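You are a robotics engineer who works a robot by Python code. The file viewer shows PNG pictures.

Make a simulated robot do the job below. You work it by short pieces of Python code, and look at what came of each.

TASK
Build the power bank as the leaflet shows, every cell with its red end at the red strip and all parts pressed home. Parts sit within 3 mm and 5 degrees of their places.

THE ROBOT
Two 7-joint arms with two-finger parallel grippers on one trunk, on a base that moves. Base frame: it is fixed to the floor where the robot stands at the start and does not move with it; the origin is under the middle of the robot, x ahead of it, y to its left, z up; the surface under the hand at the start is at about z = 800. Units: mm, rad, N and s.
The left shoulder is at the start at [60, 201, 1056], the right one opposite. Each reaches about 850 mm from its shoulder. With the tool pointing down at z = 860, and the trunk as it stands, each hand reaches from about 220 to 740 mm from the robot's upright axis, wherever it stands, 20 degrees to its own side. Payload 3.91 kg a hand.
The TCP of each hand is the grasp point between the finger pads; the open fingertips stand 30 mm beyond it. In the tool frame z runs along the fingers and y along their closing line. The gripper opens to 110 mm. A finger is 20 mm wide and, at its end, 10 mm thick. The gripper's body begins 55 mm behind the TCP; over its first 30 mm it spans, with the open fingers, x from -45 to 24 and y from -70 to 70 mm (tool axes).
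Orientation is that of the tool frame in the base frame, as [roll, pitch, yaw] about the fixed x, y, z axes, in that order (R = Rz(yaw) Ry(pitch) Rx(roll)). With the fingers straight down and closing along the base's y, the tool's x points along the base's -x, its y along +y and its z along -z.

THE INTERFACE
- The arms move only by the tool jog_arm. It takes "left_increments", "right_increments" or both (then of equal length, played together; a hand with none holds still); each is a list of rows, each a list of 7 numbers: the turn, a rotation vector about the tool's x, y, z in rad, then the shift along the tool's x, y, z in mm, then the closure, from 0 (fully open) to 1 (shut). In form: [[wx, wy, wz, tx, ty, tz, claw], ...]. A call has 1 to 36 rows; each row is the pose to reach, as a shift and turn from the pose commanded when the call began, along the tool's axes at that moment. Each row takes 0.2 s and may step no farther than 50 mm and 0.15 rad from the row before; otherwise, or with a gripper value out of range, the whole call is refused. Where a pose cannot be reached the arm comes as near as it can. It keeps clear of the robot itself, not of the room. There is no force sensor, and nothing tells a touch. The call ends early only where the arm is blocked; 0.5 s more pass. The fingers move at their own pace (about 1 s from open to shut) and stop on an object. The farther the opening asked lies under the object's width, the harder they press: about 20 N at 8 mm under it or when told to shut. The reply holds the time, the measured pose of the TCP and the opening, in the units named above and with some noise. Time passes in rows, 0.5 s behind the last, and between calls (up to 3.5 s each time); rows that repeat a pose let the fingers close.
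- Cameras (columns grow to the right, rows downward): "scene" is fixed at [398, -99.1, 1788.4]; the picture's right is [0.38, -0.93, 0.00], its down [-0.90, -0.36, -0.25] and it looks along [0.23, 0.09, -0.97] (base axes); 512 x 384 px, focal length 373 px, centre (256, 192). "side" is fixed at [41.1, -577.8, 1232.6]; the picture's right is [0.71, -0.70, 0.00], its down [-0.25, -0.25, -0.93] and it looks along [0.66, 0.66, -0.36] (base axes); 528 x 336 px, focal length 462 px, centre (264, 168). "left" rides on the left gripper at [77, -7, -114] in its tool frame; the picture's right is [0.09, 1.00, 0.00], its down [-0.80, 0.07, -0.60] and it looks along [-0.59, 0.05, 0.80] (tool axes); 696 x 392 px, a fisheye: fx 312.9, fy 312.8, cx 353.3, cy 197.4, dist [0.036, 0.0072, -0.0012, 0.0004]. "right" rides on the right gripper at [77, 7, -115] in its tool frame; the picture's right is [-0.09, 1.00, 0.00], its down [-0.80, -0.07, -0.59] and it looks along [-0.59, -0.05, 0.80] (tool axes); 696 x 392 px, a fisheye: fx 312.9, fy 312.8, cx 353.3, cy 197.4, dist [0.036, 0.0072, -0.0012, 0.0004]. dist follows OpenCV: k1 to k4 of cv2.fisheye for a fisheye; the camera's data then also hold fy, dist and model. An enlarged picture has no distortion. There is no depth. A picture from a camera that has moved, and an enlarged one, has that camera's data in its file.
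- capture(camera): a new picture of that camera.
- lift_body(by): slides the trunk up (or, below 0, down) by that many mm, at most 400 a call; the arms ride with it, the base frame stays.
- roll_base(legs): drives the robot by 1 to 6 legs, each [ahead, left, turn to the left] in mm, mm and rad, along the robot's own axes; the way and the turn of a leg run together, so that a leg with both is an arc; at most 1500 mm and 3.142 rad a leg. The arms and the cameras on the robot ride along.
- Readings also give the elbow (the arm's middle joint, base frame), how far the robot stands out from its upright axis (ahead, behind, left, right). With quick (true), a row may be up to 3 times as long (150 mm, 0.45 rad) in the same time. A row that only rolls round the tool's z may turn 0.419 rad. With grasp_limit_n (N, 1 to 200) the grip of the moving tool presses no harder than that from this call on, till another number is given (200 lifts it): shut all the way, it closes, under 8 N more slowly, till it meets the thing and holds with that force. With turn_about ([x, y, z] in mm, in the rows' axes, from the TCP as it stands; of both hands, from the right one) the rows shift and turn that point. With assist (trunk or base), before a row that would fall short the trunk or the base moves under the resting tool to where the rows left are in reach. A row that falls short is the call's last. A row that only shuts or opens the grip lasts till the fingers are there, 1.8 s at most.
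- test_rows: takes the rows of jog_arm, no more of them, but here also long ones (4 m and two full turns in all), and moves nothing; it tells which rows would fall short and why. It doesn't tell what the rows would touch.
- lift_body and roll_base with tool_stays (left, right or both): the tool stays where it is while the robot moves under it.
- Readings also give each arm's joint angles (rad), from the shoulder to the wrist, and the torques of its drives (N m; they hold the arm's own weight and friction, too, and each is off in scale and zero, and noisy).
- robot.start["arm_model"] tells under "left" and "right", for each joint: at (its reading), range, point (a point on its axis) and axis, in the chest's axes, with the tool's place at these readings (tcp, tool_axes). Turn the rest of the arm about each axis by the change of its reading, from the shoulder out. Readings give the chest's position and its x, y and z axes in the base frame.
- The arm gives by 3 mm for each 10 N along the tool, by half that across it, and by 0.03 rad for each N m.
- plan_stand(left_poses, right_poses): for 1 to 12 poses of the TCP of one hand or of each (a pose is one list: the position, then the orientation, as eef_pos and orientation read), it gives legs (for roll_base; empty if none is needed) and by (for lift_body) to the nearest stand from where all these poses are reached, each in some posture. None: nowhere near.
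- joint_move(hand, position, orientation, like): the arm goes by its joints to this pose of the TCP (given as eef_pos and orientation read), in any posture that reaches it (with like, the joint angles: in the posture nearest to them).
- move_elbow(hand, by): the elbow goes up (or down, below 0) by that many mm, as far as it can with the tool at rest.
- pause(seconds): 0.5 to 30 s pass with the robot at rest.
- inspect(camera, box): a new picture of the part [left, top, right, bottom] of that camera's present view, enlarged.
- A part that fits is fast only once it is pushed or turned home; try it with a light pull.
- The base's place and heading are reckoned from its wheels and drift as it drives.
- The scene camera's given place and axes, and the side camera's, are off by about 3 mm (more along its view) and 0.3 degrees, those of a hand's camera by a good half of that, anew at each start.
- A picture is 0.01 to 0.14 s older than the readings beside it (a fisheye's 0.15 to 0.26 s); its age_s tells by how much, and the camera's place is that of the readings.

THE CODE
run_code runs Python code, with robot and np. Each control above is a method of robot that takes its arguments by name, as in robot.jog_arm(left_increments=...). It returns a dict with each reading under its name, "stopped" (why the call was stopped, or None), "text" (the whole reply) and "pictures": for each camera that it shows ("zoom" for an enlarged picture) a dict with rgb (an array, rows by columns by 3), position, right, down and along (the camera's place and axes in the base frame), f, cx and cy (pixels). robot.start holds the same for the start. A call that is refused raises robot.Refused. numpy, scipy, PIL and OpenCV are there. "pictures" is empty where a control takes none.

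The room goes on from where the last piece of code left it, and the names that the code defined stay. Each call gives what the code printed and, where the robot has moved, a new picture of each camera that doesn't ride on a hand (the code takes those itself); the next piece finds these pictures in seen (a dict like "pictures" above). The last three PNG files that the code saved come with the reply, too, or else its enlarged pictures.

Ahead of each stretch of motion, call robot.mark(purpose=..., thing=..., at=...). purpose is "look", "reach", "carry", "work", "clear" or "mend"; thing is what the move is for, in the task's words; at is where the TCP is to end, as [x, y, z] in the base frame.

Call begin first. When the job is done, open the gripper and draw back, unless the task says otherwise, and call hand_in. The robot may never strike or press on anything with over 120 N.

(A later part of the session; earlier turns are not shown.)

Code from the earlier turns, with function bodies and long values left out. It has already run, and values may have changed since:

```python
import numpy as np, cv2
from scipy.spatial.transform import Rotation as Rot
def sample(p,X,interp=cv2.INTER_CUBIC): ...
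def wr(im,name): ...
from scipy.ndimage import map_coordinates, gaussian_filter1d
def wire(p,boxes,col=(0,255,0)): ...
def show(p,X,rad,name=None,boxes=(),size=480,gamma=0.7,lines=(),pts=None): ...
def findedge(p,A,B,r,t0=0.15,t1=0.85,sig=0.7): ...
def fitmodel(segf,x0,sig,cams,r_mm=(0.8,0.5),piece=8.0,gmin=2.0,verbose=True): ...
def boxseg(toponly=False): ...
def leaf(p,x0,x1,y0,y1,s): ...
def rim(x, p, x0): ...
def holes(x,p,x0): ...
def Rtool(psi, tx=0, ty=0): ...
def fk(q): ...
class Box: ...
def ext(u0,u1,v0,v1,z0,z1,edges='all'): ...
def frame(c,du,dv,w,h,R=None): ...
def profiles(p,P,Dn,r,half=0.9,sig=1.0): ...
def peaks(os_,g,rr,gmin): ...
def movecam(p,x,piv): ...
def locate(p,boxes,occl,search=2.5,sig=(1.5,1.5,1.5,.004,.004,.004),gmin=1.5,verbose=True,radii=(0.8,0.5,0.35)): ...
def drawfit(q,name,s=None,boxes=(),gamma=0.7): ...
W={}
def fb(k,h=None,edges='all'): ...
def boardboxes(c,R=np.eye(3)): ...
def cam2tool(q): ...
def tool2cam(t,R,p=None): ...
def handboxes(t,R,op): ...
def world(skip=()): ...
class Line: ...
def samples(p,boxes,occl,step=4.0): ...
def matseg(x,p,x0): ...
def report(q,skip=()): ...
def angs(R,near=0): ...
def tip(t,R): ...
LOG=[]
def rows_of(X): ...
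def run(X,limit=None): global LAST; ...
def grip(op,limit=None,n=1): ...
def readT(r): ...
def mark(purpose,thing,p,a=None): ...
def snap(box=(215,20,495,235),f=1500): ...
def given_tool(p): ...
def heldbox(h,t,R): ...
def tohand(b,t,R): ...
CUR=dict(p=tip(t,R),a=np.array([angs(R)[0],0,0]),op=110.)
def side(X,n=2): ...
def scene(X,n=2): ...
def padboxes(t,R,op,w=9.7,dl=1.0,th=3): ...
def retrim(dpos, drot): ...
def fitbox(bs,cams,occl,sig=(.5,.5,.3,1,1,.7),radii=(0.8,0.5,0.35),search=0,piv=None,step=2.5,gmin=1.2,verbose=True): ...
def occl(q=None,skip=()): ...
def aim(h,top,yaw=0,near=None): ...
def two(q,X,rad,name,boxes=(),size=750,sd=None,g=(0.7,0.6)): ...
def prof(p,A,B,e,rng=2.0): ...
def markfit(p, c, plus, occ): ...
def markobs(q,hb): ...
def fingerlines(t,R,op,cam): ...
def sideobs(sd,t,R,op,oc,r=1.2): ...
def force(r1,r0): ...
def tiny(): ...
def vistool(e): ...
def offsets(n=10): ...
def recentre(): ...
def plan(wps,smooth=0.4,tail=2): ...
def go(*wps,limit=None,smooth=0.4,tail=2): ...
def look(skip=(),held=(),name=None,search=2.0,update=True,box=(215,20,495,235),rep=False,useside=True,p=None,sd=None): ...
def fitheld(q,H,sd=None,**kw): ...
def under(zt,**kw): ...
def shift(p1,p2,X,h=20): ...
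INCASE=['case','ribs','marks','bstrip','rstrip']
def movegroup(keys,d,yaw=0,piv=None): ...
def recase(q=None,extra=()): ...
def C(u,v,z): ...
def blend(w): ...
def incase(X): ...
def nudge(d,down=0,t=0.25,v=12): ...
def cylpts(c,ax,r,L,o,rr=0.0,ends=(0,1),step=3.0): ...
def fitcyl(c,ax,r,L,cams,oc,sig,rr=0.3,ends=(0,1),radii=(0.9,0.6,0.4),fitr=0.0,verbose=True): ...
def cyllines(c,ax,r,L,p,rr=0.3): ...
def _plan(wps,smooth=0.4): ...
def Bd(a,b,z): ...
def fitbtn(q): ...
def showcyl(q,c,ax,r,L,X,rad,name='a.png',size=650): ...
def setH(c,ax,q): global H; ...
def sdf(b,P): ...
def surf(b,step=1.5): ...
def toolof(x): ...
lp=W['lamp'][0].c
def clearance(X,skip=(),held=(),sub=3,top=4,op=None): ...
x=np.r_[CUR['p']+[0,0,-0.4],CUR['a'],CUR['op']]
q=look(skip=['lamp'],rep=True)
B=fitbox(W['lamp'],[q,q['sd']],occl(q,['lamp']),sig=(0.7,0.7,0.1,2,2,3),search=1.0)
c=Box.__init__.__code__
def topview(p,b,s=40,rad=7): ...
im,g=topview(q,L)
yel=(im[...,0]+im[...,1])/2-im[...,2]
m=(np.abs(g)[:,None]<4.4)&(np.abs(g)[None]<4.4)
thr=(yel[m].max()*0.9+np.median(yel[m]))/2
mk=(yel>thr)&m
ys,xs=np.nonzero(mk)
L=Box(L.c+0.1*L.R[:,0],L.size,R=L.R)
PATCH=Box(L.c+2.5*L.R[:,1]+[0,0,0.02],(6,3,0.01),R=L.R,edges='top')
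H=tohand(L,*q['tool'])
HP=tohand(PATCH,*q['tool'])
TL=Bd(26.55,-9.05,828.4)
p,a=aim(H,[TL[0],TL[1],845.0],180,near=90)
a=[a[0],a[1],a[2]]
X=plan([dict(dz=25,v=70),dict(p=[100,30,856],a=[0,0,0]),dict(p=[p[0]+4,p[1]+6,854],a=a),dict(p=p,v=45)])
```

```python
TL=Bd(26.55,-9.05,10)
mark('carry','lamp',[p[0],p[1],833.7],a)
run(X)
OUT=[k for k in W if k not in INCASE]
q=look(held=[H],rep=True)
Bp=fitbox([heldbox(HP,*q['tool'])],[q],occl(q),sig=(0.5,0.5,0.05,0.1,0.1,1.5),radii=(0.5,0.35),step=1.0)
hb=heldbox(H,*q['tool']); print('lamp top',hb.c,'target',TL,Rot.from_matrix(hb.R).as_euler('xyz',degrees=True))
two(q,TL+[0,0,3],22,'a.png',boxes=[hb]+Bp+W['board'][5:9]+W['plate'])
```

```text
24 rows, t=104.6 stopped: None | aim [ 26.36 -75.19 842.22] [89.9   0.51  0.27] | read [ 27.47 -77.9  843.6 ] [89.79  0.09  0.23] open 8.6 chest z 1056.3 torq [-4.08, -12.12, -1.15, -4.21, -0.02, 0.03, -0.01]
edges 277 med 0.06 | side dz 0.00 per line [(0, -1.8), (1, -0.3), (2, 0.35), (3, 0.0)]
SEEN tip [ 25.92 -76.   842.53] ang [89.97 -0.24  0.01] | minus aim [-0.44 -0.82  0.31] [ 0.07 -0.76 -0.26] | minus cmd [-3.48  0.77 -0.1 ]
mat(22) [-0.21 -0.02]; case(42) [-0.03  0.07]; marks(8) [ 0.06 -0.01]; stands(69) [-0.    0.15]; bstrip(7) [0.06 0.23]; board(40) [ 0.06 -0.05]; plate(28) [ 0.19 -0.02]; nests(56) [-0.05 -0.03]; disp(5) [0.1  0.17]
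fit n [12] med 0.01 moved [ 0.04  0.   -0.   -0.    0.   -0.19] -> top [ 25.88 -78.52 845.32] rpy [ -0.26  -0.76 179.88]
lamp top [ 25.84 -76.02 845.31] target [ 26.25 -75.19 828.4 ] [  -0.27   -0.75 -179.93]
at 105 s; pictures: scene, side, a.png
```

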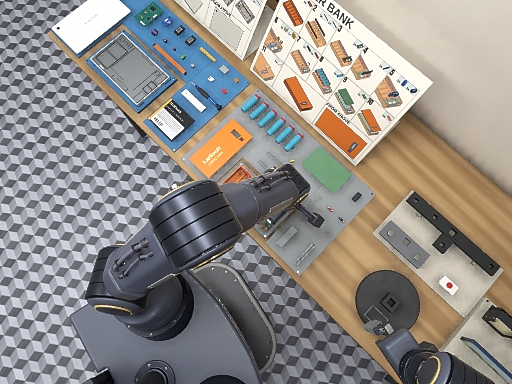

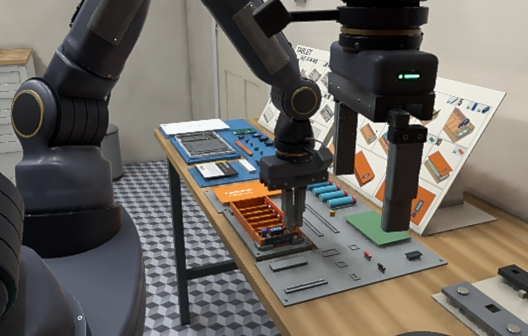

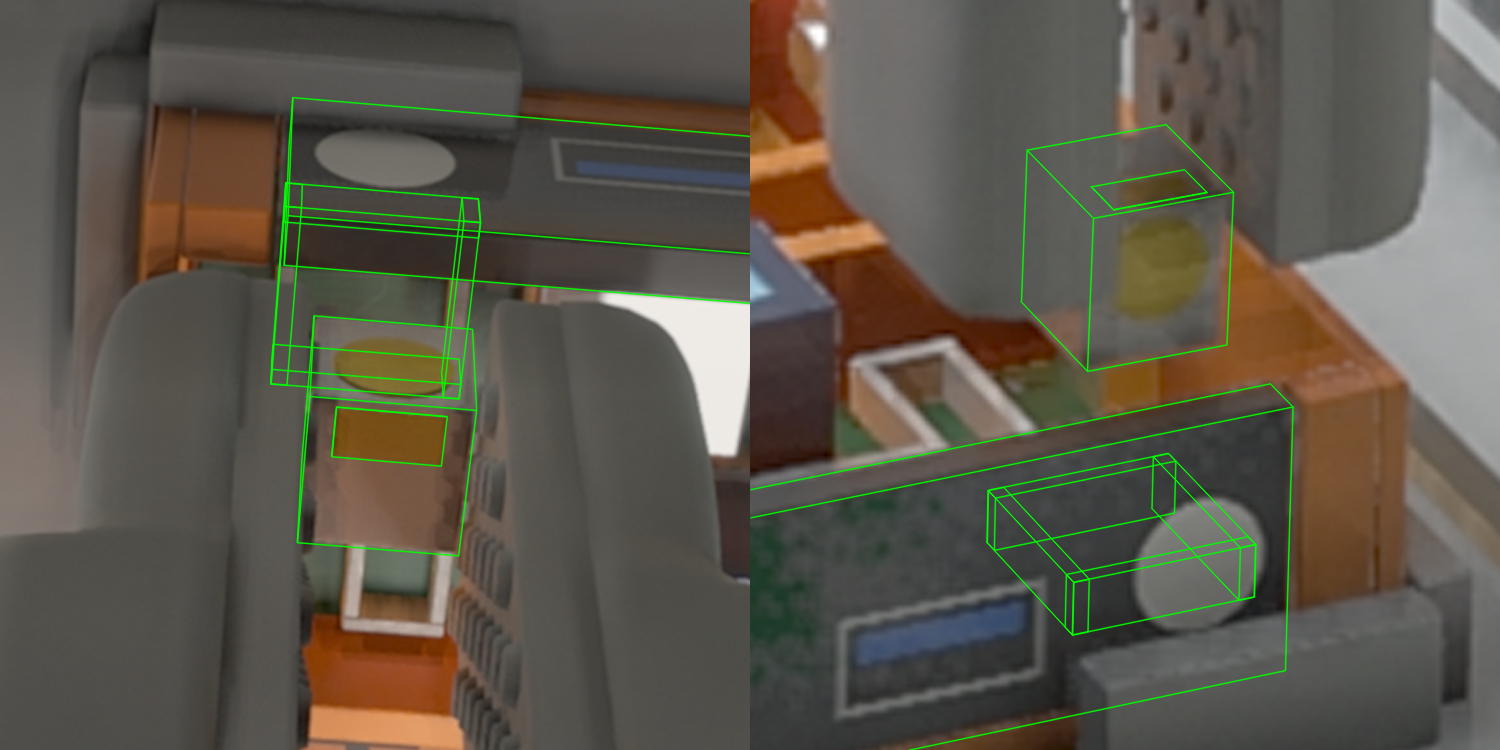

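```python
def lampstate(q,name='a.png'):
    Bp=fitbox([heldbox(HP,*q['tool'])],[q],occl(q),sig=(0.5,0.5,0.05,0.1,0.1,1.5),radii=(0.5,0.35),step=1.0)
    hb=heldbox(H,*q['tool']); bot=hb.c-10*hb.R[:,2]
    print('lamp bottom',bot,'minus target',(bot-TL)[:2],Rot.from_matrix(hb.R).as_euler('xyz',degrees=True))
    Bs=fitbox(W['board'],[q],occl(q,['board'])+[hb],sig=(0.5,0.5,0.03,0.03,0.03,0.2),radii=(0.5,0.35),step=1.5)
    sc=(Bs[5].c+Bs[6].c)/2; print('socket by board fit',sc,'-> lamp minus it',(bot-sc)[:2])
    two(q,TL+[0,0,0],18,name,boxes=[hb]+W['board'][5:9]+W['plate'])
nudge([0.25,0.4],5.5)
q=look(held=[H],rep=True); lampstate(q)
```

```text
7 rows, t=106.0 stopped: None | aim [ 26.17 -75.6  837.03] [89.97 -0.24  0.01] | read [ 29.03 -78.01 837.9 ] [89.79  0.09  0.23] open 8.6 chest z 1056.3 torq [-4.22, -11.99, -1.17, -4.13, 0.03, 0.04, 0.03]
edges 261 med 0.06 | side dz -0.05 per line [(0, 0.05), (1, -0.25), (2, 0.3), (3, -0.05)]
SEEN tip [ 27.21 -75.67 837.44] ang [89.98 -0.21  0.05] | minus aim [ 1.04 -0.07  0.41] [0.01 0.04 0.04] | minus cmd [-2.49  0.74  0.32]
mat(20) [-0.24 -0.02]; case(40) [-0.03  0.07]; marks(6) [ 0.05 -0.08]; stands(58) [-0.    0.17]; bstrip(7) [0.06 0.26]; board(40) [ 0.04 -0.03]; plate(28) [ 0.17 -0.01]; nests(56) [-0.04 -0.03]; disp(6) [0.1  0.15]
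fit n [12] med 0.01 moved [ 0.03 -0.   -0.   -0.    0.   -0.18] -> top [ 27.17 -78.19 840.23] rpy [ -0.22  -0.72 179.9 ]
lamp bottom [ 27.01 -75.65 830.22] minus target [ 0.76 -0.46] [  -0.22   -0.72 -179.92]
Traceback (most recent call last):
  File "code103", line 9, in <module>
    q=look(held=[H],rep=True); lampstate(q)
                               ~~~~~~~~~^^^
  File "code103", line 5, in lampstate
    Bs=fitbox(W['board'],[q],occl(q,['board'])+[hb],sig=(0.5,0.5,0.03,0.03,0.03,0.2),radii=(0.5,0.35),step=1.5)
TypeError: cannot unpack non-iterable Box object
at 106 s; pictures: scene, side, a.png
```

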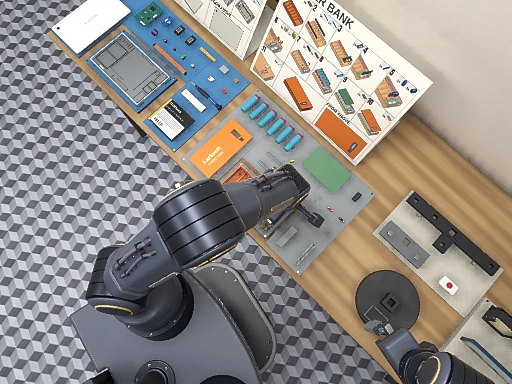

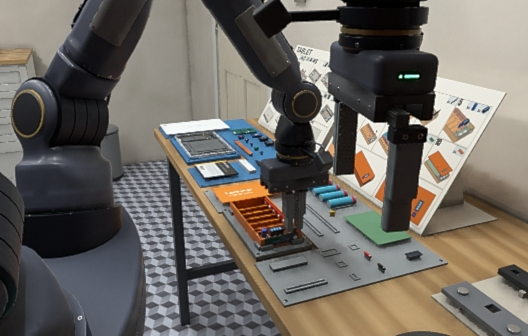

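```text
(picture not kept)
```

```python
def Jac(q1):
    t0,R0=fk(q1)[:2]; J=[]
    for e in np.eye(7):
        t1,R1=fk(q1+e*1e-4)[:2]
        J.append(np.r_[((t1+30*R1[:,2])-(t0+30*R0[:,2]))/1e-4, Rot.from_matrix(R1@R0.T).as_rotvec()/1e-4])
    return np.array(J).T
qa=np.array(LOG[-1]['r']['left_joint angles']); print(qa, fk(qa))
np.set_printoptions(precision=3)
prev=None
for i,e in enumerate(LOG):
    qa=np.array(e['r']['left_joint angles'])
    if prev is not None:
        dc=tip(*e['cmd'])-tip(*prev['cmd'])
        if np.linalg.norm(dc)<20:
            s='%d dcmd %s dq(mrad) %s'%(i,dc.round(2),((qa-np.array(prev['r']['left_joint angles']))*1000).round(1))
            if e.get('vis') is not None and prev.get('vis') is not None:
                s+=' err %s'%((tip(*vistool(e))-tip(*vistool(prev))-dc).round(2))
            print(s)
    prev=e
np.set_printoptions(precision=2)
```

```text
[-0.63  0.77 -0.72  1.94  0.23  0.6   1.65] (array([ 426.96,  176.3 , -185.98]), array([[ 0.21, -0.98,  0.01],
       [-0.98, -0.21, -0.  ],
       [ 0.  , -0.01, -1.  ]]))
2 dcmd [0. 0. 0.] dq(mrad) [-2. -2.  0.  3. -3. -5.  2.] err [ 0.48 -0.06  0.07]
4 dcmd [ 0.22 -0.5  -7.82] dq(mrad) [ -87.   -2.  -96.   84. -175. -157.  174.] err [-0.85 -0.3  -2.34]
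5 dcmd [ 0.03  0.05 -7.47] dq(mrad) [ -4.  25. -17.   2. -23. -28.  20.] err [-0.04 -0.14  0.14]
6 dcmd [0. 0. 0.] dq(mrad) [ 2.  2.  1. -2.  2.  1. -2.] err [ 0.23  0.04 -0.85]
7 dcmd [-6.43  0.75  1.49] dq(mrad) [  84.   10.   91.  -56.  145.  123. -140.] err [0.36 1.1  0.32]
8 dcmd [ -0.48   0.08 -12.22] dq(mrad) [ -6.  23. -17.   2. -24. -30.  21.] err [-0.24 -0.46  5.4 ]
9 dcmd [-0.06  0.03 -4.5 ] dq(mrad) [-1.  2. -2.  2. -6. -5.  5.]
11 dcmd [  0.16   1.45 -10.68] dq(mrad) [ -2.  12. -16.  19. -19. -43.  18.] err [-1.18  0.99 -0.72]
12 dcmd [ 1.26 -0.78  0.51] dq(mrad) [-3.  3.  2. -7.  0.  3.  2.] err [-0.01 -0.7  -0.08]
14 dcmd [ 0.3  -0.97 -3.76] dq(mrad) [ 28.  50.  31. -82.  63. 117. -61.] err [ 0.04 -0.06 -0.21]
15 dcmd [ 0.41  0.4  -4.8 ] dq(mrad) [  4.  12.  -2.  -2.  -4. -11.   0.] err [-0.86 -0.3   0.6 ]
16 dcmd [  6.41   0.72 -15.39] dq(mrad) [  -4.   -5.  -22.   37.  -45. -110.   33.]
18 dcmd [ 0.25  0.54 -9.16] dq(mrad) [ 14.  21.   2.  -2.   0. -23.  -6.] err [0.07 1.33 0.38]
19 dcmd [-0.03 -1.17 -0.36] dq(mrad) [-1.  4.  0. -4.  2. -2.  2.] err [ 0.71 -0.21 -0.24]
21 dcmd [ 0.82 -0.78 -2.77] dq(mrad) [-30.  25. -18. -12. -16.  12.  27.] err [ 0.91 -0.61 -0.74]
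22 dcmd [ -0.13   0.14 -17.4 ] dq(mrad) [ 23.  47.   6.   2.   2. -56.  -2.] err [-0.01 -0.48  0.19]
23 dcmd [ 0.1  0.7 -0. ] dq(mrad) [ 0. -2.  0.  0.  0.  2. -2.] err [ 0.03 -0.16 -0.32]
24 dcmd [-0.04 -0.   -9.5 ] dq(mrad) [-2.  9. -2. -6. -2.  0.  4.]
25 dcmd [ 0.05  0.01 10.8 ] dq(mrad) [  0. -11.   0.   6.   2.   4.  -2.]
26 dcmd [-0.01 -0.   -1.6 ] dq(mrad) [ 0.  5. -2.  1. -2. -4.  2.]
28 dcmd [ -0.15   0.88 -11.18] dq(mrad) [ 12.  24.   1.   3.   0. -26.  -2.] err [-0.05  0.76  0.47]
29 dcmd [0. 0. 0.] dq(mrad) [ 0. -3.  0.  4.  0. -9. -2.]
31 dcmd [-1.1  0.1 -1.3] dq(mrad) [-2.  0. -2.  7.  0. -7.  3.] err [-0.83  0.35  0.19]
32 dcmd [ 0.3  -0.22 -4.  ] dq(mrad) [  6.  12.   2.  -1.   1. -10.  -2.] err [ 0.59 -0.06 -0.05]
33 dcmd [ -0.02  -0.04 -14.3 ] dq(mrad) [ 14.  38.   3.   5.   0. -44.  -1.] err [-0.56 -0.38  0.63]
34 dcmd [ 0.09  0.37 -9.8 ] dq(mrad) [  5.   7.   2.  -2.   0. -12.  -2.]
35 dcmd [0.01 0.02 8.3 ] dq(mrad) [-7. -5. -5.  9. -1.  0.  5.]
37 dcmd [ -0.38  -0.36 -11.42] dq(mrad) [  8.  23.   2.   1.   1. -31.  -1.] err [-0.21 -0.25  0.25]
38 dcmd [0. 0. 0.] dq(mrad) [ 0.  2.  1. -1.  0.  3.  0.]
40 dcmd [-0.11 -0.96 -1.69] dq(mrad) [-2.  7.  0.  0.  2. -9.  5.] err [-0.37 -0.58 -0.71]
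41 dcmd [-0.01 -0.02 -3.9 ] dq(mrad) [  5.  14.   4.  -2.   2. -10.   0.] err [ 0.49 -0.53  0.16]
42 dcmd [-0.02 -0.05 -8.5 ] dq(mrad) [  7.   8.   0.   2.   0. -12.  -3.]
43 dcmd [0.02 0.04 6.3 ] dq(mrad) [  2. -10.   1.   5.   2.  -4.  -4.]
44 dcmd [-0.01 -0.01 -2.  ] dq(mrad) [ -9. -11.  -1.  -9.   0.  23.   2.]
46 dcmd [ -0.21   0.1  -11.71] dq(mrad) [  9.  24.   0.   0.   5. -26.   6.] err [-0.4   0.07 -0.88]
47 dcmd [0. 0. 0.] dq(mrad) [ 2. -3.  3.  7.  0. -8. -2.]
49 dcmd [ 0.1   0.54 -1.6 ] dq(mrad) [ 5.  3.  0. -2.  0. -3. -4.] err [0.58 1.06 0.76]
50 dcmd [-0.01 -0.12 -5.3 ] dq(mrad) [  0.  14.  -2.   2.  -2. -18.   4.] err [-0.21 -0.46  0.57]
51 dcmd [0. 0. 0.] dq(mrad) [ 12.   0.   9.  -2.   7.   5. -11.]
52 dcmd [ 0.02 12.21 -5.61] dq(mrad) [ 28. -29.  -5.  14.  -9. -14. -30.]
54 dcmd [ 0.02 -0.02 -7.  ] dq(mrad) [  5.  18.   0.  -4.  -2. -14.   0.] err [ 0.91 -0.51  0.28]
55 dcmd [ 0.  -0.  -0.4] dq(mrad) [ 2.  0.  0. -2.  2.  3. -2.] err [-0.84  0.35 -0.03]
57 dcmd [ 0.31  0.36 -5.5 ] dq(mrad) [ 12.  12.   9.  -2.   5. -14.  -5.] err [ 0.98 -0.03  0.41]
at 106 s; pictures: none, as the robot has not moved
```

```python
def lampstate(q,name='a.png'):
    Bp=fitbox([heldbox(HP,*q['tool'])],[q],occl(q),sig=(0.5,0.5,0.05,0.1,0.1,1.5),radii=(0.5,0.35),step=1.0)
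    hb=heldbox(H,*q['tool']); bot=hb.c-10*hb.R[:,2]
    print('lamp bottom',bot,'minus target',(bot-TL)[:2],Rot.from_matrix(hb.R).as_euler('xyz',degrees=True))
    two(q,TL+[0,0,0],18,name,boxes=[hb]+W['board'][5:9]+W['plate'])
o=occl(q,['board']); print(type(o),len(o),type(o[0]),type(o[1]))
nudge([-0.45,0.45],2.4)
q=look(held=[H],rep=True); lampstate(q)
```

```text
<class 'list'> 137 <class 'tuple'> <class 'tuple'>
6 rows, t=107.3 stopped: None | aim [ 26.76 -75.22 835.04] [89.98 -0.21  0.05] | read [ 29.17 -76.   837.2 ] [89.79  0.09  0.23] open 8.6 chest z 1056.3 torq [-4.03, -11.75, -1.11, -4.25, 0.1, 0.05, 0.0]
edges 262 med 0.07 | side dz -0.20 per line [(0, -1.5), (1, -0.3), (2, 0.15), (3, -0.25)]
SEEN tip [ 26.54 -74.77 835.93] ang [89.95 -0.22  0.05] | minus aim [-0.22  0.45  0.9 ] [-0.03 -0.01 -0.01] | minus cmd [-2.74  1.2   1.22]
mat(20) [-0.26 -0.02]; case(41) [-0.03  0.08]; marks(7) [ 0.04 -0.12]; stands(55) [-0.    0.16]; bstrip(7) [0.05 0.28]; board(42) [ 0.05 -0.05]; plate(28) [ 0.17 -0.02]; nests(56) [-0.04 -0.03]; disp(6) [0.1  0.15]
fit n [10] med 0.01 moved [ 0.04 -0.   -0.   -0.    0.   -0.19] -> top [ 26.5  -77.3  838.73] rpy [ -0.23  -0.73 179.86]
lamp bottom [ 26.34 -74.75 828.72] minus target [0.09 0.44] [  -0.23   -0.73 -179.95]
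at 107 s; pictures: scene, side, a.png
```

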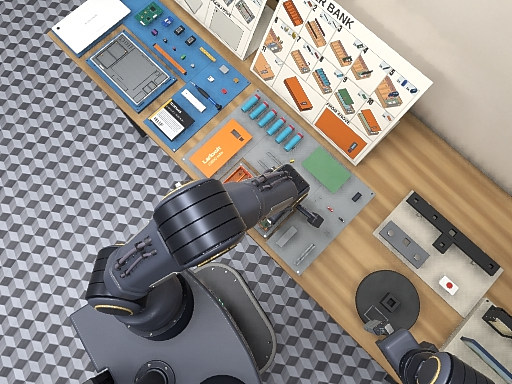

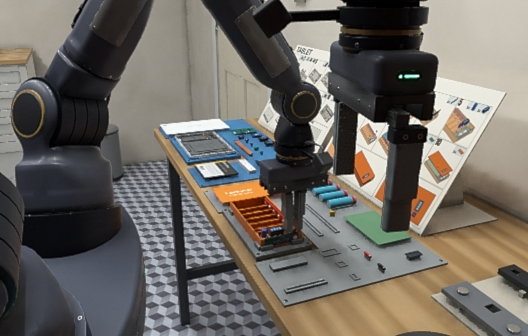

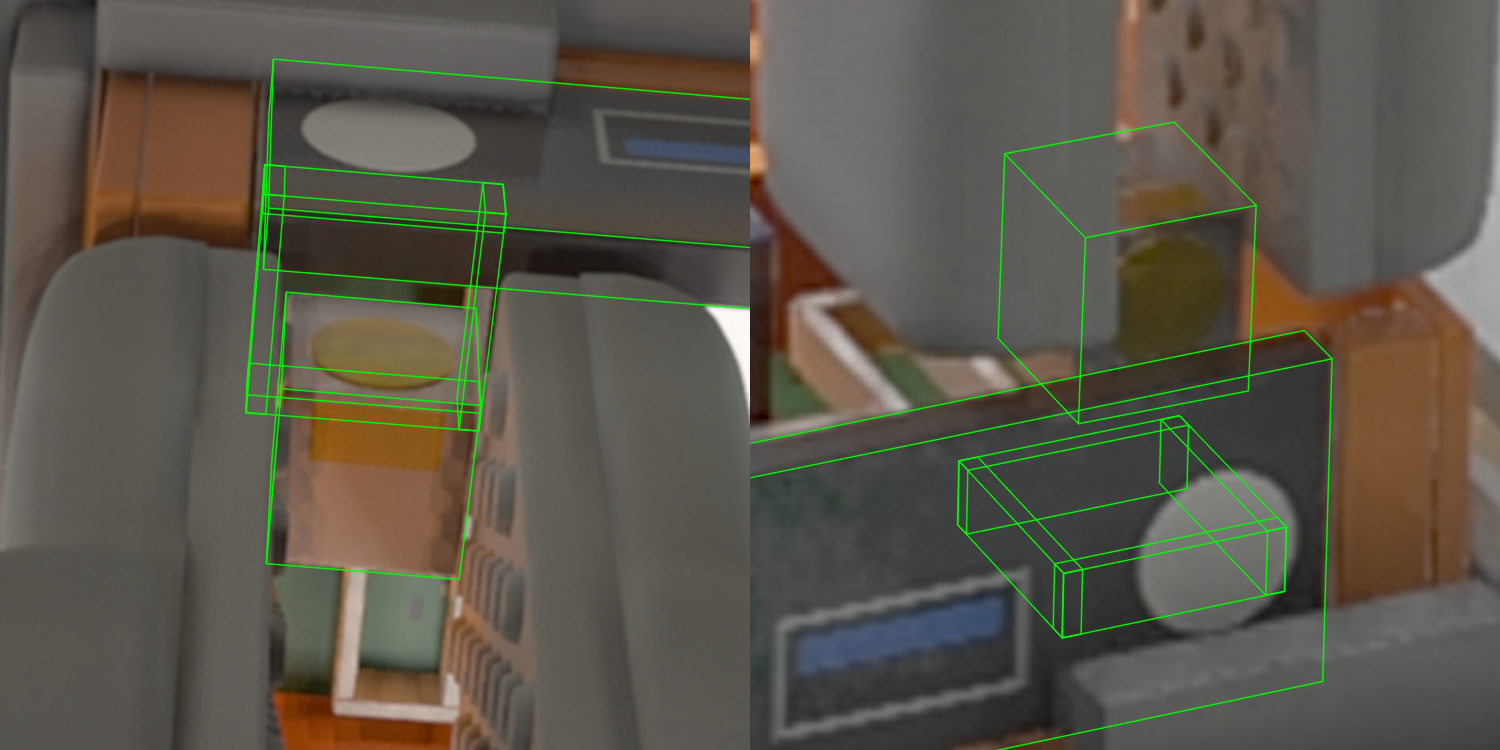

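```python
hb=heldbox(H,*q['tool']); hp=heldbox(HP,*q['tool'])
sd=side(hb.c,n=6)
cam=np.array(q['position']); rayd=(hb.c-cam); rayd/=-rayd[2]; print('ray per mm down',rayd)
ims=[]
c=show.__code__; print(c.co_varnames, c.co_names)
for dd in (None,0,0.8):
    bs=[] if dd is None else [Box(b.c+dd*rayd,b.size,R=b.R,edges=b.edges) for b in (hb,hp)]
    ims.append(show(sd,hb.c-[0,0,3],9,None,boxes=bs,size=620,gamma=0.6))
wr(np.hstack(ims),'a.png')
# edge profiles in the side view: front top edge and right vertical edge
ft=lambda x,z: hb.c+hb.R@np.array([x,4.5,z])
for nm,A,B_,e in [('front top',ft(-4,0),ft(1.5,0),np.array([0,0,1.])),('right vert',ft(-4.5,-3.5),ft(-4.5,-6.5),np.array([1.,0,0]))]:
    s=np.arange(-2,2.01,0.1)
    P=A[None,None]+np.linspace(0,1,20)[None,:,None]*(B_-A)+s[:,None,None]*e
    v=sample(sd,P).mean(1); g=np.linalg.norm(np.gradient(v,axis=0),axis=1)
    print(nm,[(round(s[i],1),round(g[i],1)) for i in range(1,40) if g[i]>g[i-1] and g[i]>=g[i+1]])
```

```text
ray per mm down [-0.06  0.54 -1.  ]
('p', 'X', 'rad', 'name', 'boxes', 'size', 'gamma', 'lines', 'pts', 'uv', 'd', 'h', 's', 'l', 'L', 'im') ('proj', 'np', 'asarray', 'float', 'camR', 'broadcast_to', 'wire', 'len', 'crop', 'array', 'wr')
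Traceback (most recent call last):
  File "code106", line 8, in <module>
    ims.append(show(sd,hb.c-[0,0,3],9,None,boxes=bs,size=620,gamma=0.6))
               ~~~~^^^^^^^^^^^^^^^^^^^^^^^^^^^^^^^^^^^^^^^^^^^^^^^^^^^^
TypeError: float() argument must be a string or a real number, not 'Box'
at 107 s; pictures: 909_zoom.png, 910_zoom.png, 911_zoom.png
```

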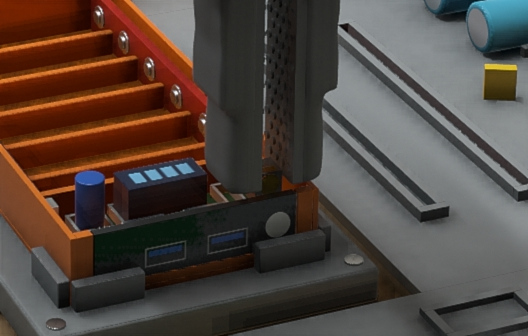

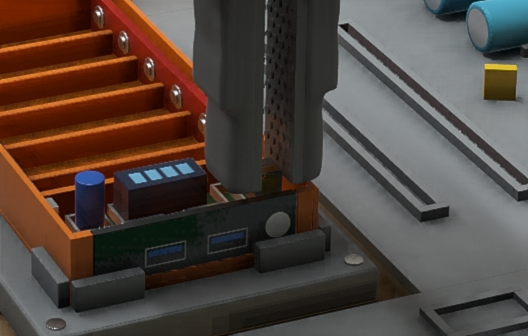

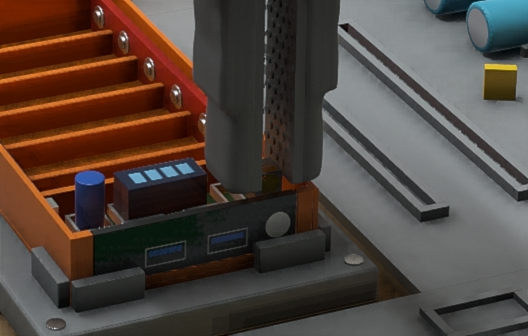

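```python
def shw(p,X,rad,boxes=(),size=620,gamma=0.6,lines=()):
    return show(p,X,rad,None,boxes=[b.V() if callable(b.V) else b.V for b in boxes],size=size,gamma=gamma,lines=lines)
ims=[]
for dd in (None,0,0.8):
    bs=[] if dd is None else [Box(b.c+dd*rayd,b.size,R=b.R,edges=b.edges) for b in (hb,hp)]
    ims.append(shw(sd,hb.c-[0,0,3],9,bs))
m=min(len(i) for i in ims); wr(np.hstack([i[:m] for i in ims]),'a.png')
def eprof(p,A,B_,e,rng=2,nm=''):
    s=np.arange(-rng,rng+.01,0.05)
    P=A[None,None]+np.linspace(0,1,20)[None,:,None]*(B_-A)+s[:,None,None]*np.array(e,float)
    v=gaussian_filter1d(sample(p,P).mean(1),2,axis=0); g=np.linalg.norm(np.gradient(v,axis=0),axis=1)*20
    print(nm,[(round(s[i],2),round(g[i])) for i in range(1,len(s)-1) if g[i]>g[i-1] and g[i]>=g[i+1] and g[i]>0.2*g.max()])
ft=lambda x,y,z: hb.c+hb.R@np.array([x,y,z])
eprof(sd,ft(-4,4.5,0),ft(1.5,4.5,0),[0,0,1],nm='front top')
eprof(sd,ft(-2.5,2.5,0),ft(0,2.5,0),[0,0,1],nm='patch (expected +-0.7)')
eprof(sd,ft(-4.5,4.5,-3.5),ft(-4.5,4.5,-6.5),[1,0,0],nm='right')
pl=W['plate'][0]; eprof(sd,pl.c+[20,1.5,0],pl.c+[30,1.5,0],[0,0,1],rng=2.5,nm='plate top back edge (0), front (-1.5)')
```

```text
front top [(-1.15, 12), (-0.7, 7), (0.0, 34), (1.8, 23)]
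patch (expected +-0.7) [(-1.75, 21), (-1.15, 38), (0.65, 37), (1.7, 10)]
right [(-0.55, 121)]
plate top back edge (0), front (-1.5) [(-1.7, 58), (0.05, 48), (1.65, 14)]
at 107 s; pictures: a.png
```

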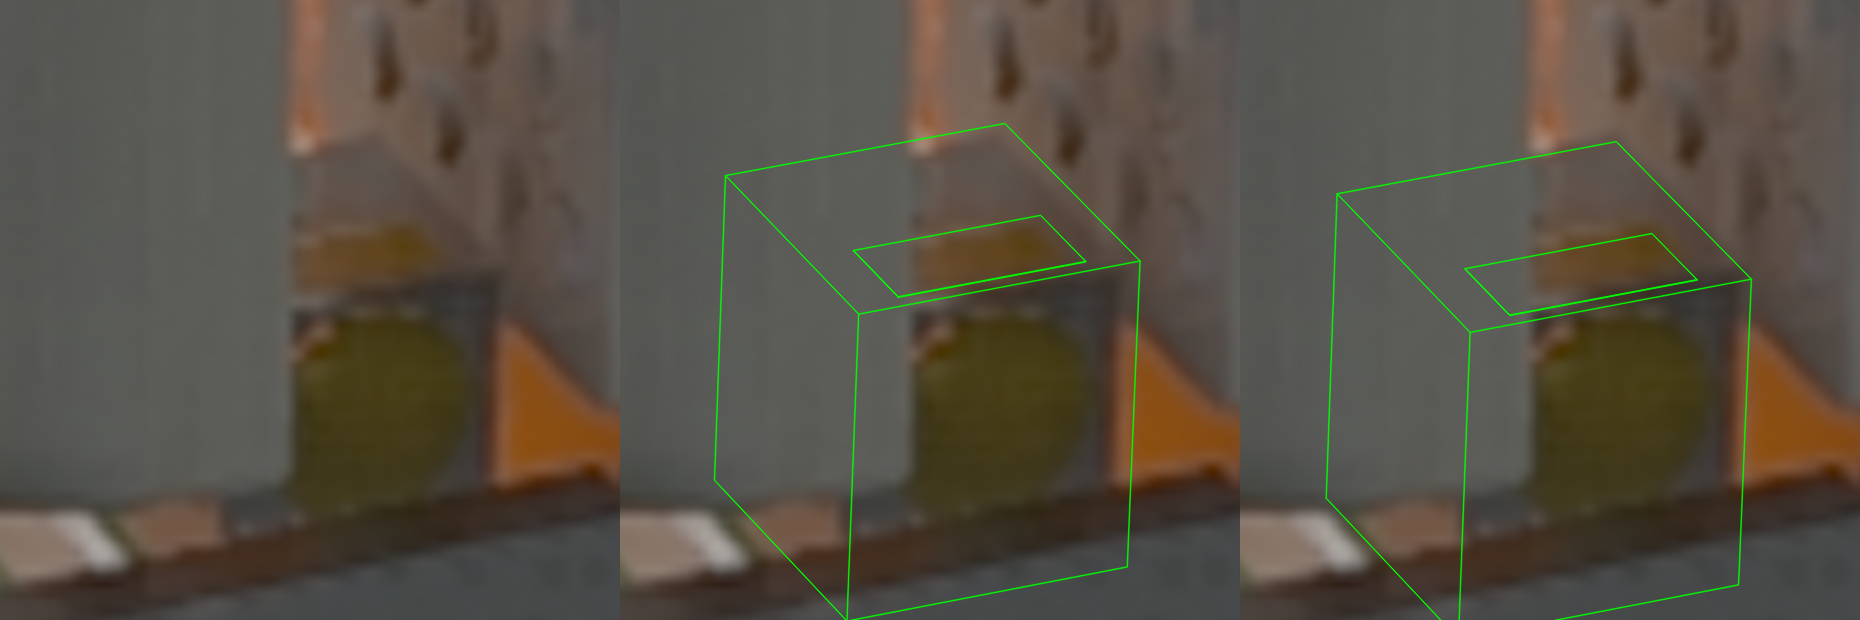

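```python
dd=0.3
H=tohand(Box(hb.c+dd*rayd+[-0.08,0,0],hb.size,R=hb.R),*q['tool']); HP=tohand(Box(hp.c+dd*rayd,hp.size,R=hp.R,edges='top'),*q['tool'])
nudge([0.0,-0.25],1.4)
q=look(held=[H],rep=True); lampstate(q)
```

```text
5 rows, t=108.4 stopped: None | aim [ 26.54 -75.02 834.53] [89.95 -0.22  0.05] | read [ 27.89 -76.32 834.2 ] [89.79  0.09  0.23] open 8.6 chest z 1056.3 torq [-4.0, -12.25, -1.08, -4.35, 0.05, 0.02, 0.0]
edges 252 med 0.07 | side dz -1.25 per line [(0, 0.2), (1, -1.5), (2, -1.1), (3, -0.25)]
SEEN tip [ 26.63 -74.8  833.95] ang [89.95 -0.23  0.02] | minus aim [ 0.09  0.22 -0.58] [ 0.   -0.01 -0.02] | minus cmd [-2.66  1.43  0.64]
mat(20) [-0.23 -0.02]; case(40) [-0.03  0.08]; marks(5) [ 0.04 -0.05]; stands(53) [-0.    0.16]; bstrip(7) [0.06 0.23]; board(41) [ 0.05 -0.06]; plate(24) [ 0.17 -0.01]; nests(56) [-0.05 -0.03]; disp(6) [0.11 0.14]
fit n [10] med 0.01 moved [ 0.04 -0.01 -0.   -0.    0.   -0.16] -> top [ 26.58 -77.17 836.45] rpy [ -0.25  -0.74 179.89]
lamp bottom [ 26.33 -74.62 826.44] minus target [0.08 0.58] [  -0.25   -0.74 -179.95]
at 108 s; pictures: scene, side, a.png
```

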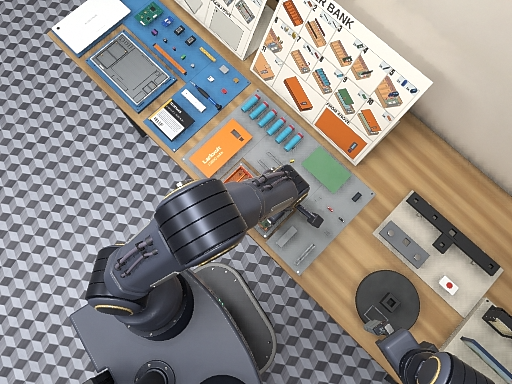

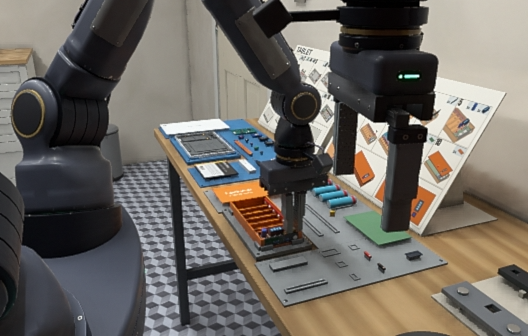

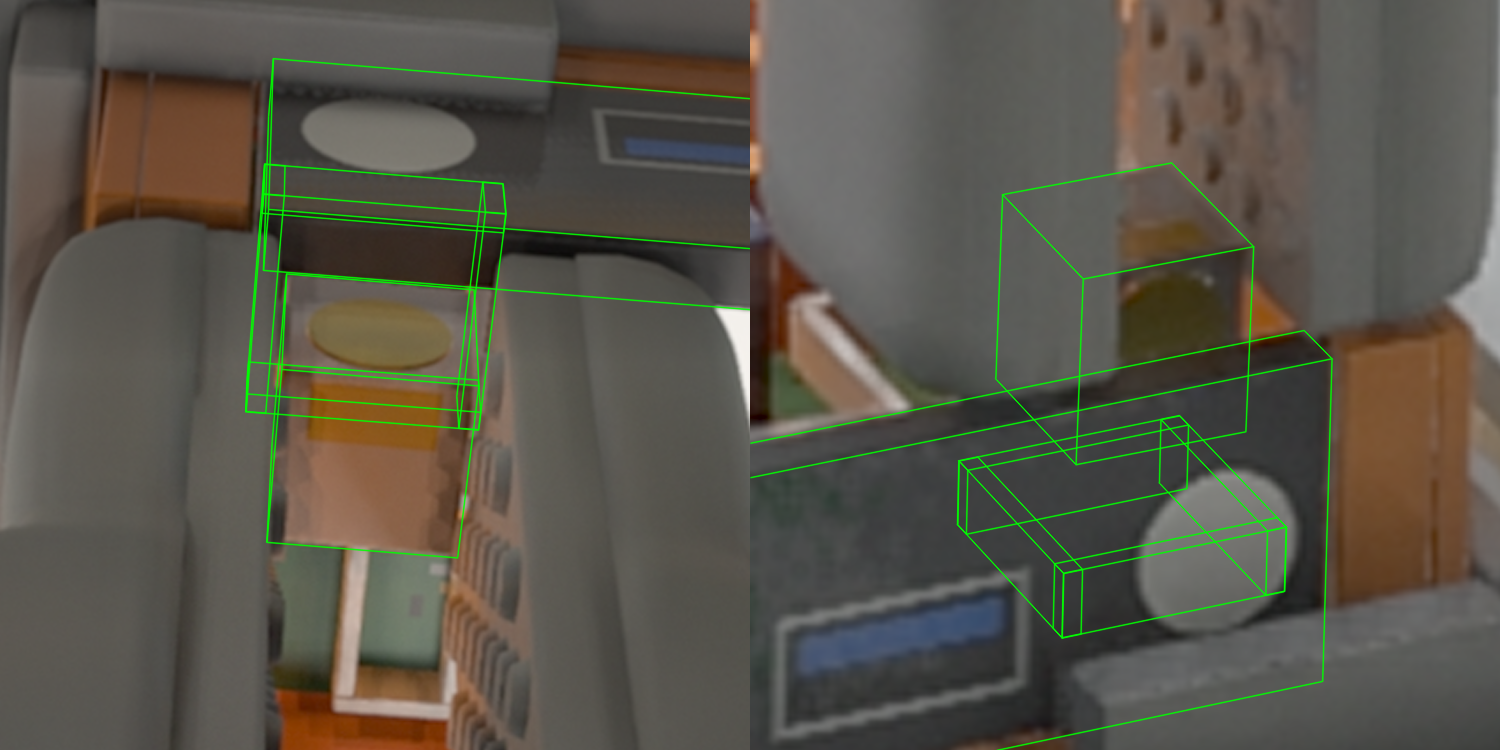

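```python
nudge([0.0,-0.4],0)
q=look(held=[H],rep=True); lampstate(q)
```

```text
4 rows, t=109.3 stopped: None | aim [ 26.63 -75.2  833.95] [89.95 -0.23  0.02] | read [ 27.98 -76.28 834.3 ] [89.79  0.09  0.23] open 8.6 chest z 1056.3 torq [-3.91, -11.86, -1.31, -4.37, 0.05, 0.04, -0.02]
edges 253 med 0.07 | side dz -1.35 per line [(0, 0.2), (1, -1.5), (2, -1.25), (3, -0.05)]
SEEN tip [ 26.62 -74.84 834.09] ang [89.95 -0.21  0.03] | minus aim [-0.01  0.37  0.13] [-0.    0.01  0.01] | minus cmd [-2.67  1.79  0.77]
mat(20) [-0.24 -0.02]; case(40) [-0.03  0.09]; marks(5) [ 0.04 -0.05]; stands(53) [-0.    0.16]; bstrip(7) [0.05 0.25]; board(42) [ 0.05 -0.06]; plate(24) [ 0.17 -0.  ]; nests(56) [-0.05 -0.03]; disp(6) [0.11 0.14]
fit n [10] med 0.01 moved [ 0.04 -0.01 -0.   -0.    0.   -0.14] -> top [ 26.57 -77.2  836.58] rpy [ -0.24  -0.72 179.91]
lamp bottom [ 26.33 -74.65 826.57] minus target [0.08 0.54] [  -0.24   -0.72 -179.95]
at 109 s; pictures: scene, side, a.png
```

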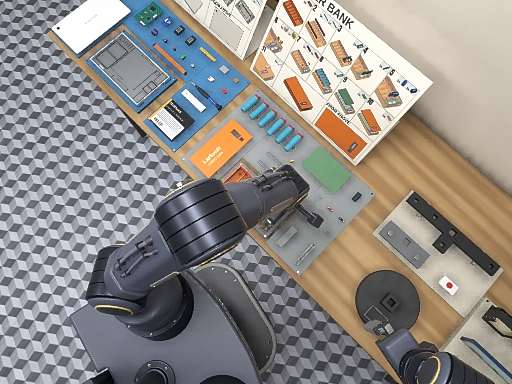

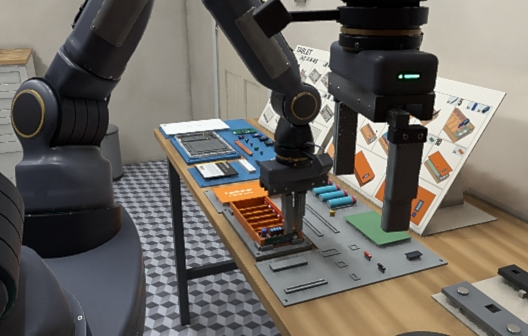

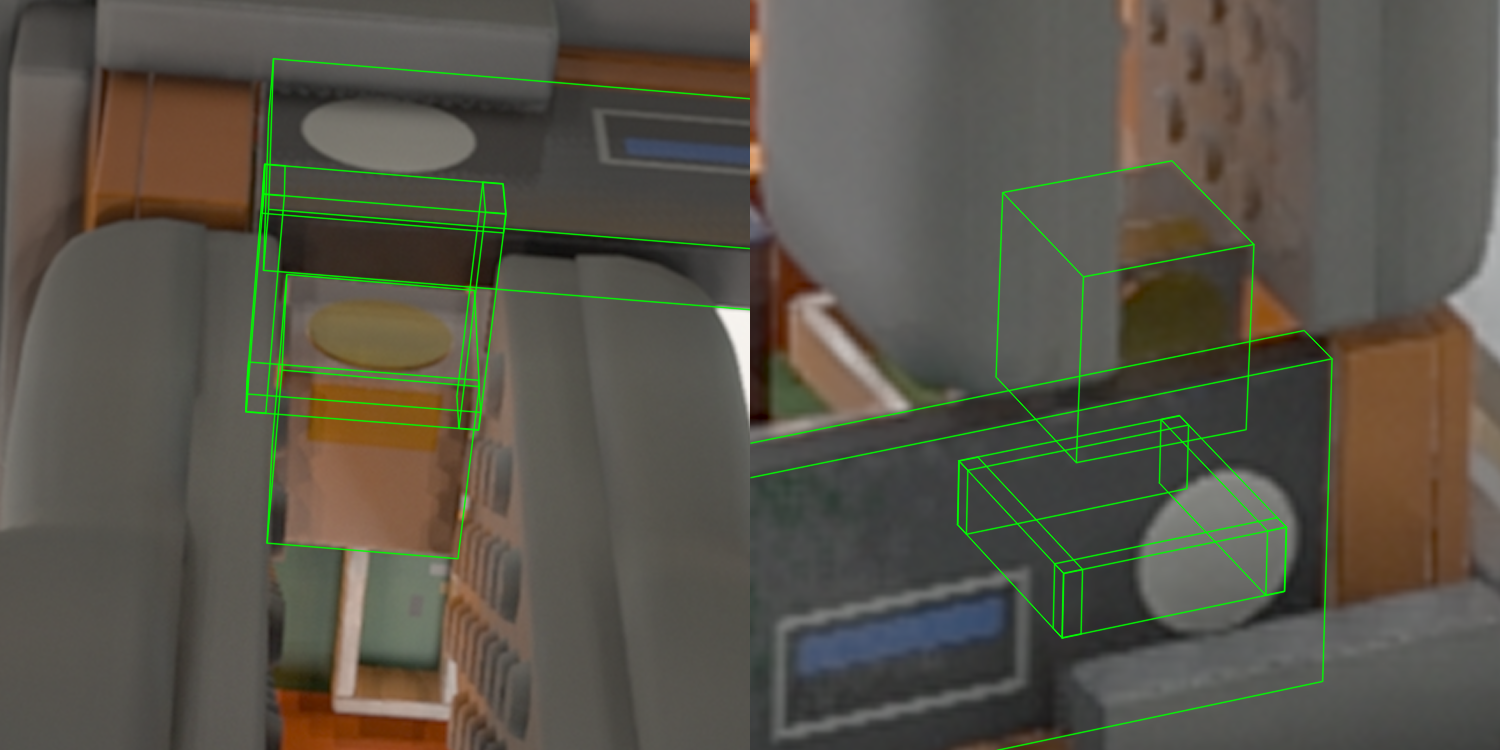

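```python
nudge([0.0,-0.35],0)
q=look(held=[H],rep=True); lampstate(q)
```

```text
4 rows, t=110.2 stopped: None | aim [ 26.62 -75.19 834.09] [89.95 -0.21  0.03] | read [ 28.58 -76.68 834.  ] [89.79  0.09  0.23] open 8.6 chest z 1056.3 torq [-4.35, -11.45, -0.53, -4.28, 0.13, -0.04, 0.03]
edges 250 med 0.06 | side dz -1.00 per line [(0, 0.2), (1, -1.25), (2, -0.55), (3, -1.45)]
SEEN tip [ 26.61 -75.6  833.78] ang [89.98 -0.22 -0.01] | minus aim [-0.01 -0.41 -0.31] [ 0.03 -0.01 -0.04] | minus cmd [-2.68  1.38  0.46]
mat(20) [-0.24 -0.02]; case(40) [-0.02  0.08]; marks(5) [ 0.05 -0.07]; stands(53) [-0.    0.16]; bstrip(5) [0.07 0.23]; board(41) [ 0.05 -0.05]; plate(24) [ 0.18 -0.  ]; nests(56) [-0.04 -0.03]; disp(6) [0.09 0.12]
fit n [12] med 0.01 moved [ 0.03 -0.01 -0.   -0.    0.   -0.15] -> top [ 26.55 -77.97 836.27] rpy [ -0.28  -0.73 179.93]
lamp bottom [ 26.31 -75.41 826.26] minus target [ 0.06 -0.22] [  -0.28   -0.73 -179.92]
at 110 s; pictures: scene, side, a.png
```

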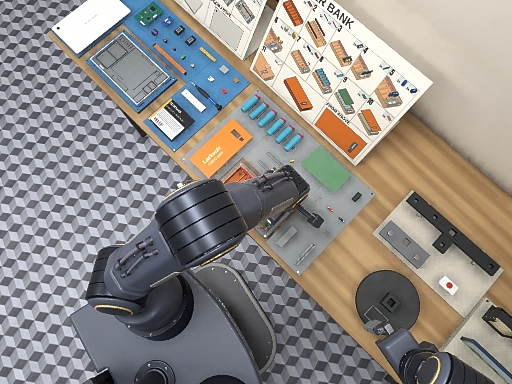

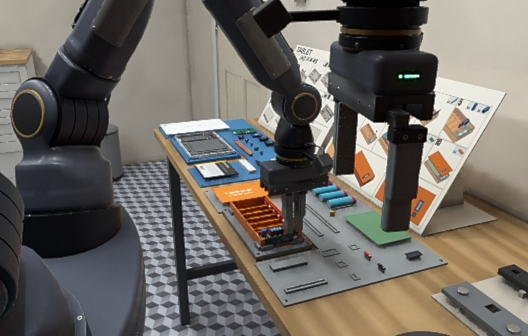

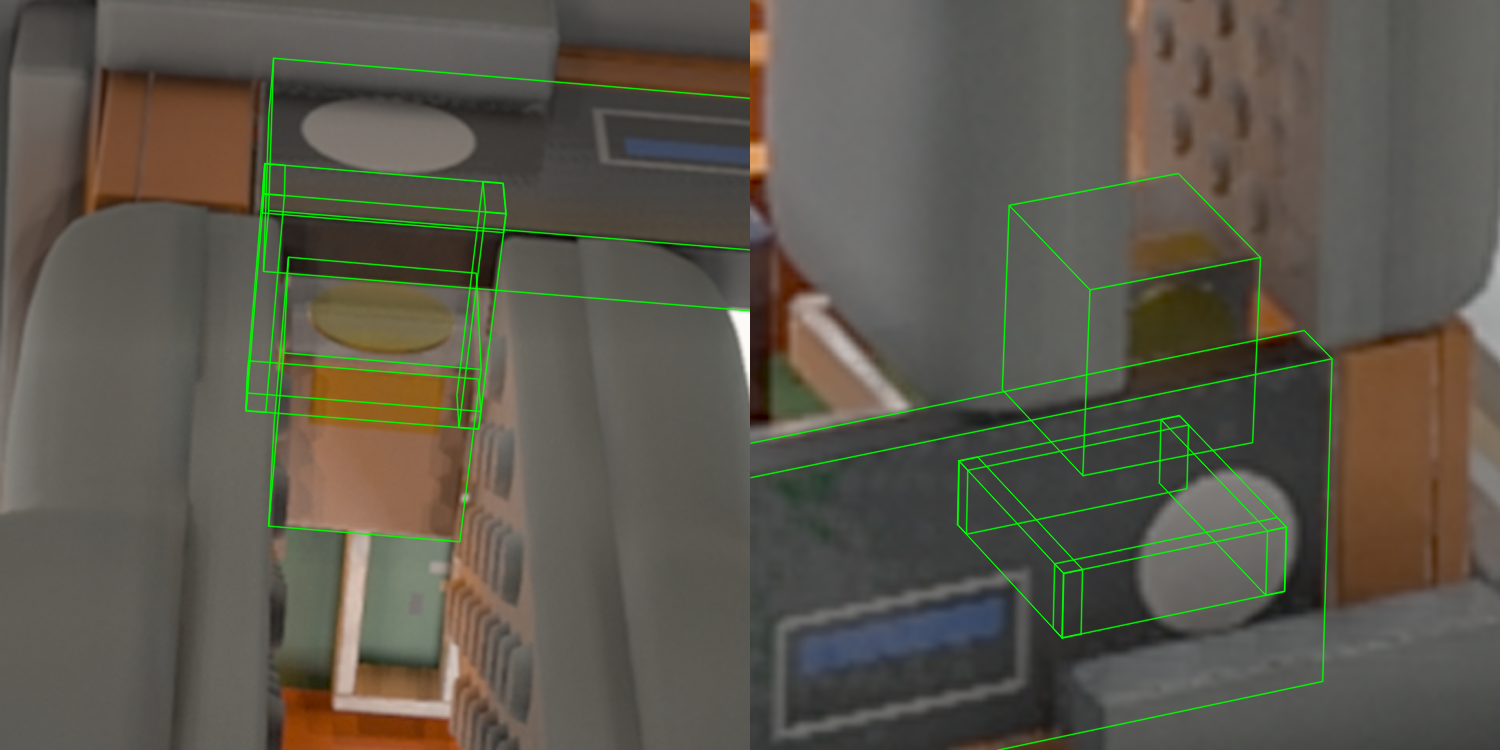

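```python
grip(13)
q=look(rep=True)
LS=Box(TL,(9,9,10),yaw=180); LSP=Box(TL+[0,-2.5,0.02],(6,3,0.01),yaw=180,edges='top')
B=fitbox([LS,LSP],[q],occl(q),sig=(0.7,0.7,0.7,1,1,2),search=1.0,step=1.0)
two(q,TL,18,'a.png',boxes=[LS,LSP])
```

```text
1 rows, t=110.8 stopped: None | aim [ 26.61 -75.6  833.78] [89.98 -0.22 -0.01] | read [ 28.74 -76.48 834.5 ] [89.79  0.44  0.46] open 12.4 chest z 1056.3 torq [-4.02, -12.01, -1.16, -4.12, 0.1, -0.02, -0.03]
edges 256 med 0.06 | side dz -0.05 per line [(0, 0.2), (1, -0.25), (2, -1.05), (3, -0.25)]
SEEN tip [ 26.77 -75.53 834.29] ang [89.97  0.1   0.29] | minus aim [0.16 0.07 0.51] [-0.01  0.31  0.3 ] | minus cmd [-2.52  1.45  0.96]
mat(20) [-0.25 -0.03]; case(41) [-0.03  0.08]; marks(6) [ 0.04 -0.05]; stands(55) [-0.    0.16]; bstrip(5) [0.06 0.25]; board(43) [ 0.05 -0.04]; plate(25) [ 0.18 -0.01]; nests(56) [-0.05 -0.03]; disp(5) [0.1  0.18]
fit n [35] med 0.05 moved [ 0.34 -0.8   0.44  0.8   0.39  1.23] -> top [ 26.59 -75.99 828.84] rpy [  -0.8    -0.38 -178.76]
at 111 s; pictures: scene, side, a.png
```

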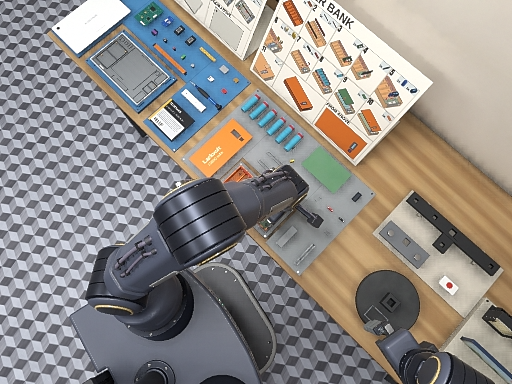

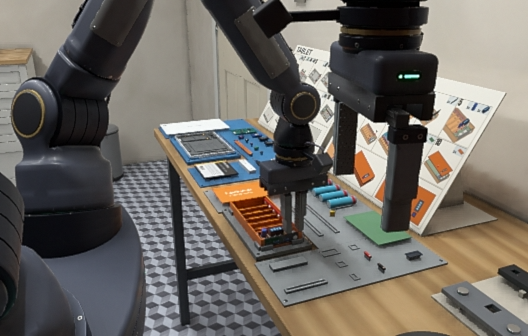

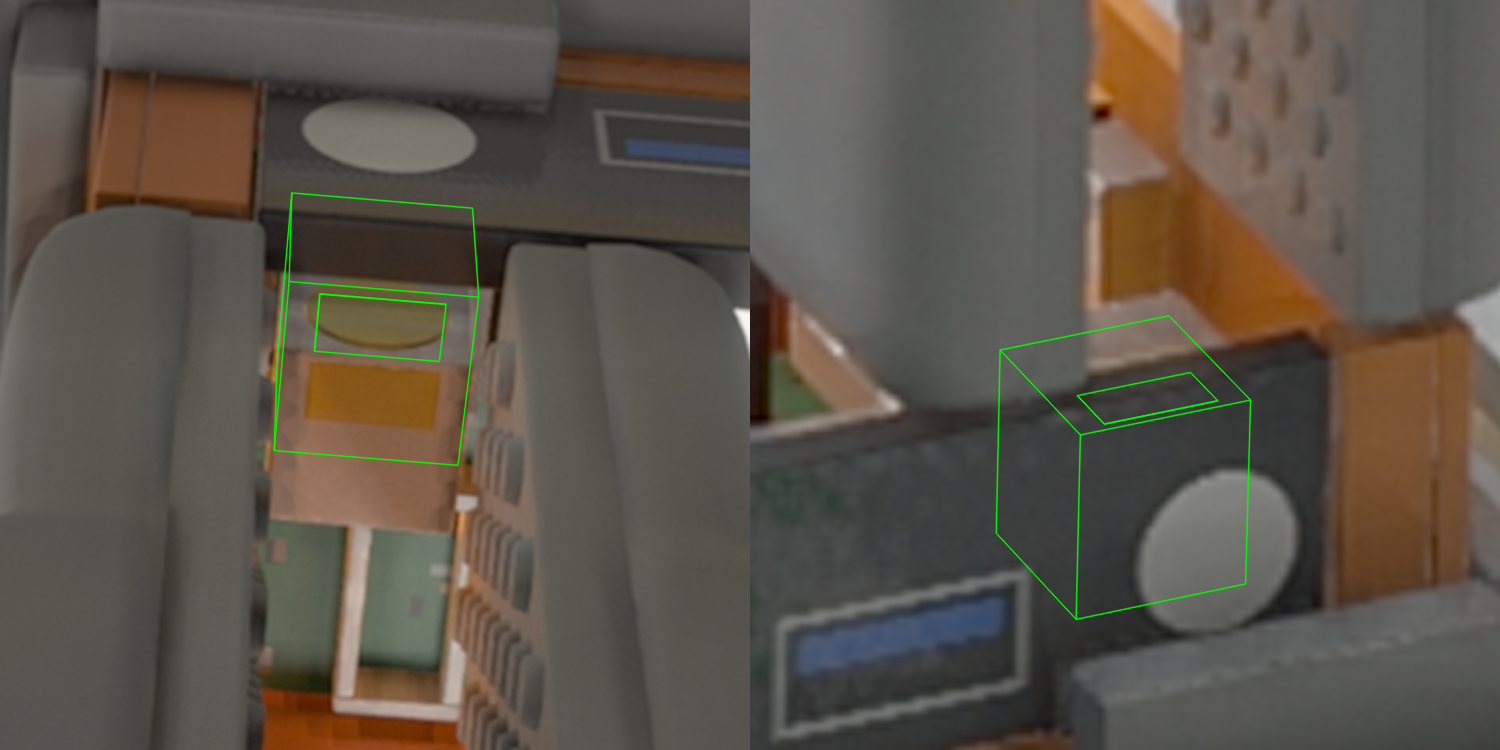

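```python
q=look(rep=False)
two(q,TL,18,'a.png',boxes=[LS,LSP])
```

```text
edges 255 med 0.07 | side dz -0.05 per line [(0, 0.2), (1, -0.25), (2, -1.05), (3, -0.25)]
SEEN tip [ 26.77 -75.53 834.28] ang [89.97  0.1   0.3 ] | minus aim [-0.  0. -0.] [-0.  0.  0.] | minus cmd [-2.52  1.45  0.96]
at 111 s; pictures: a.png
```

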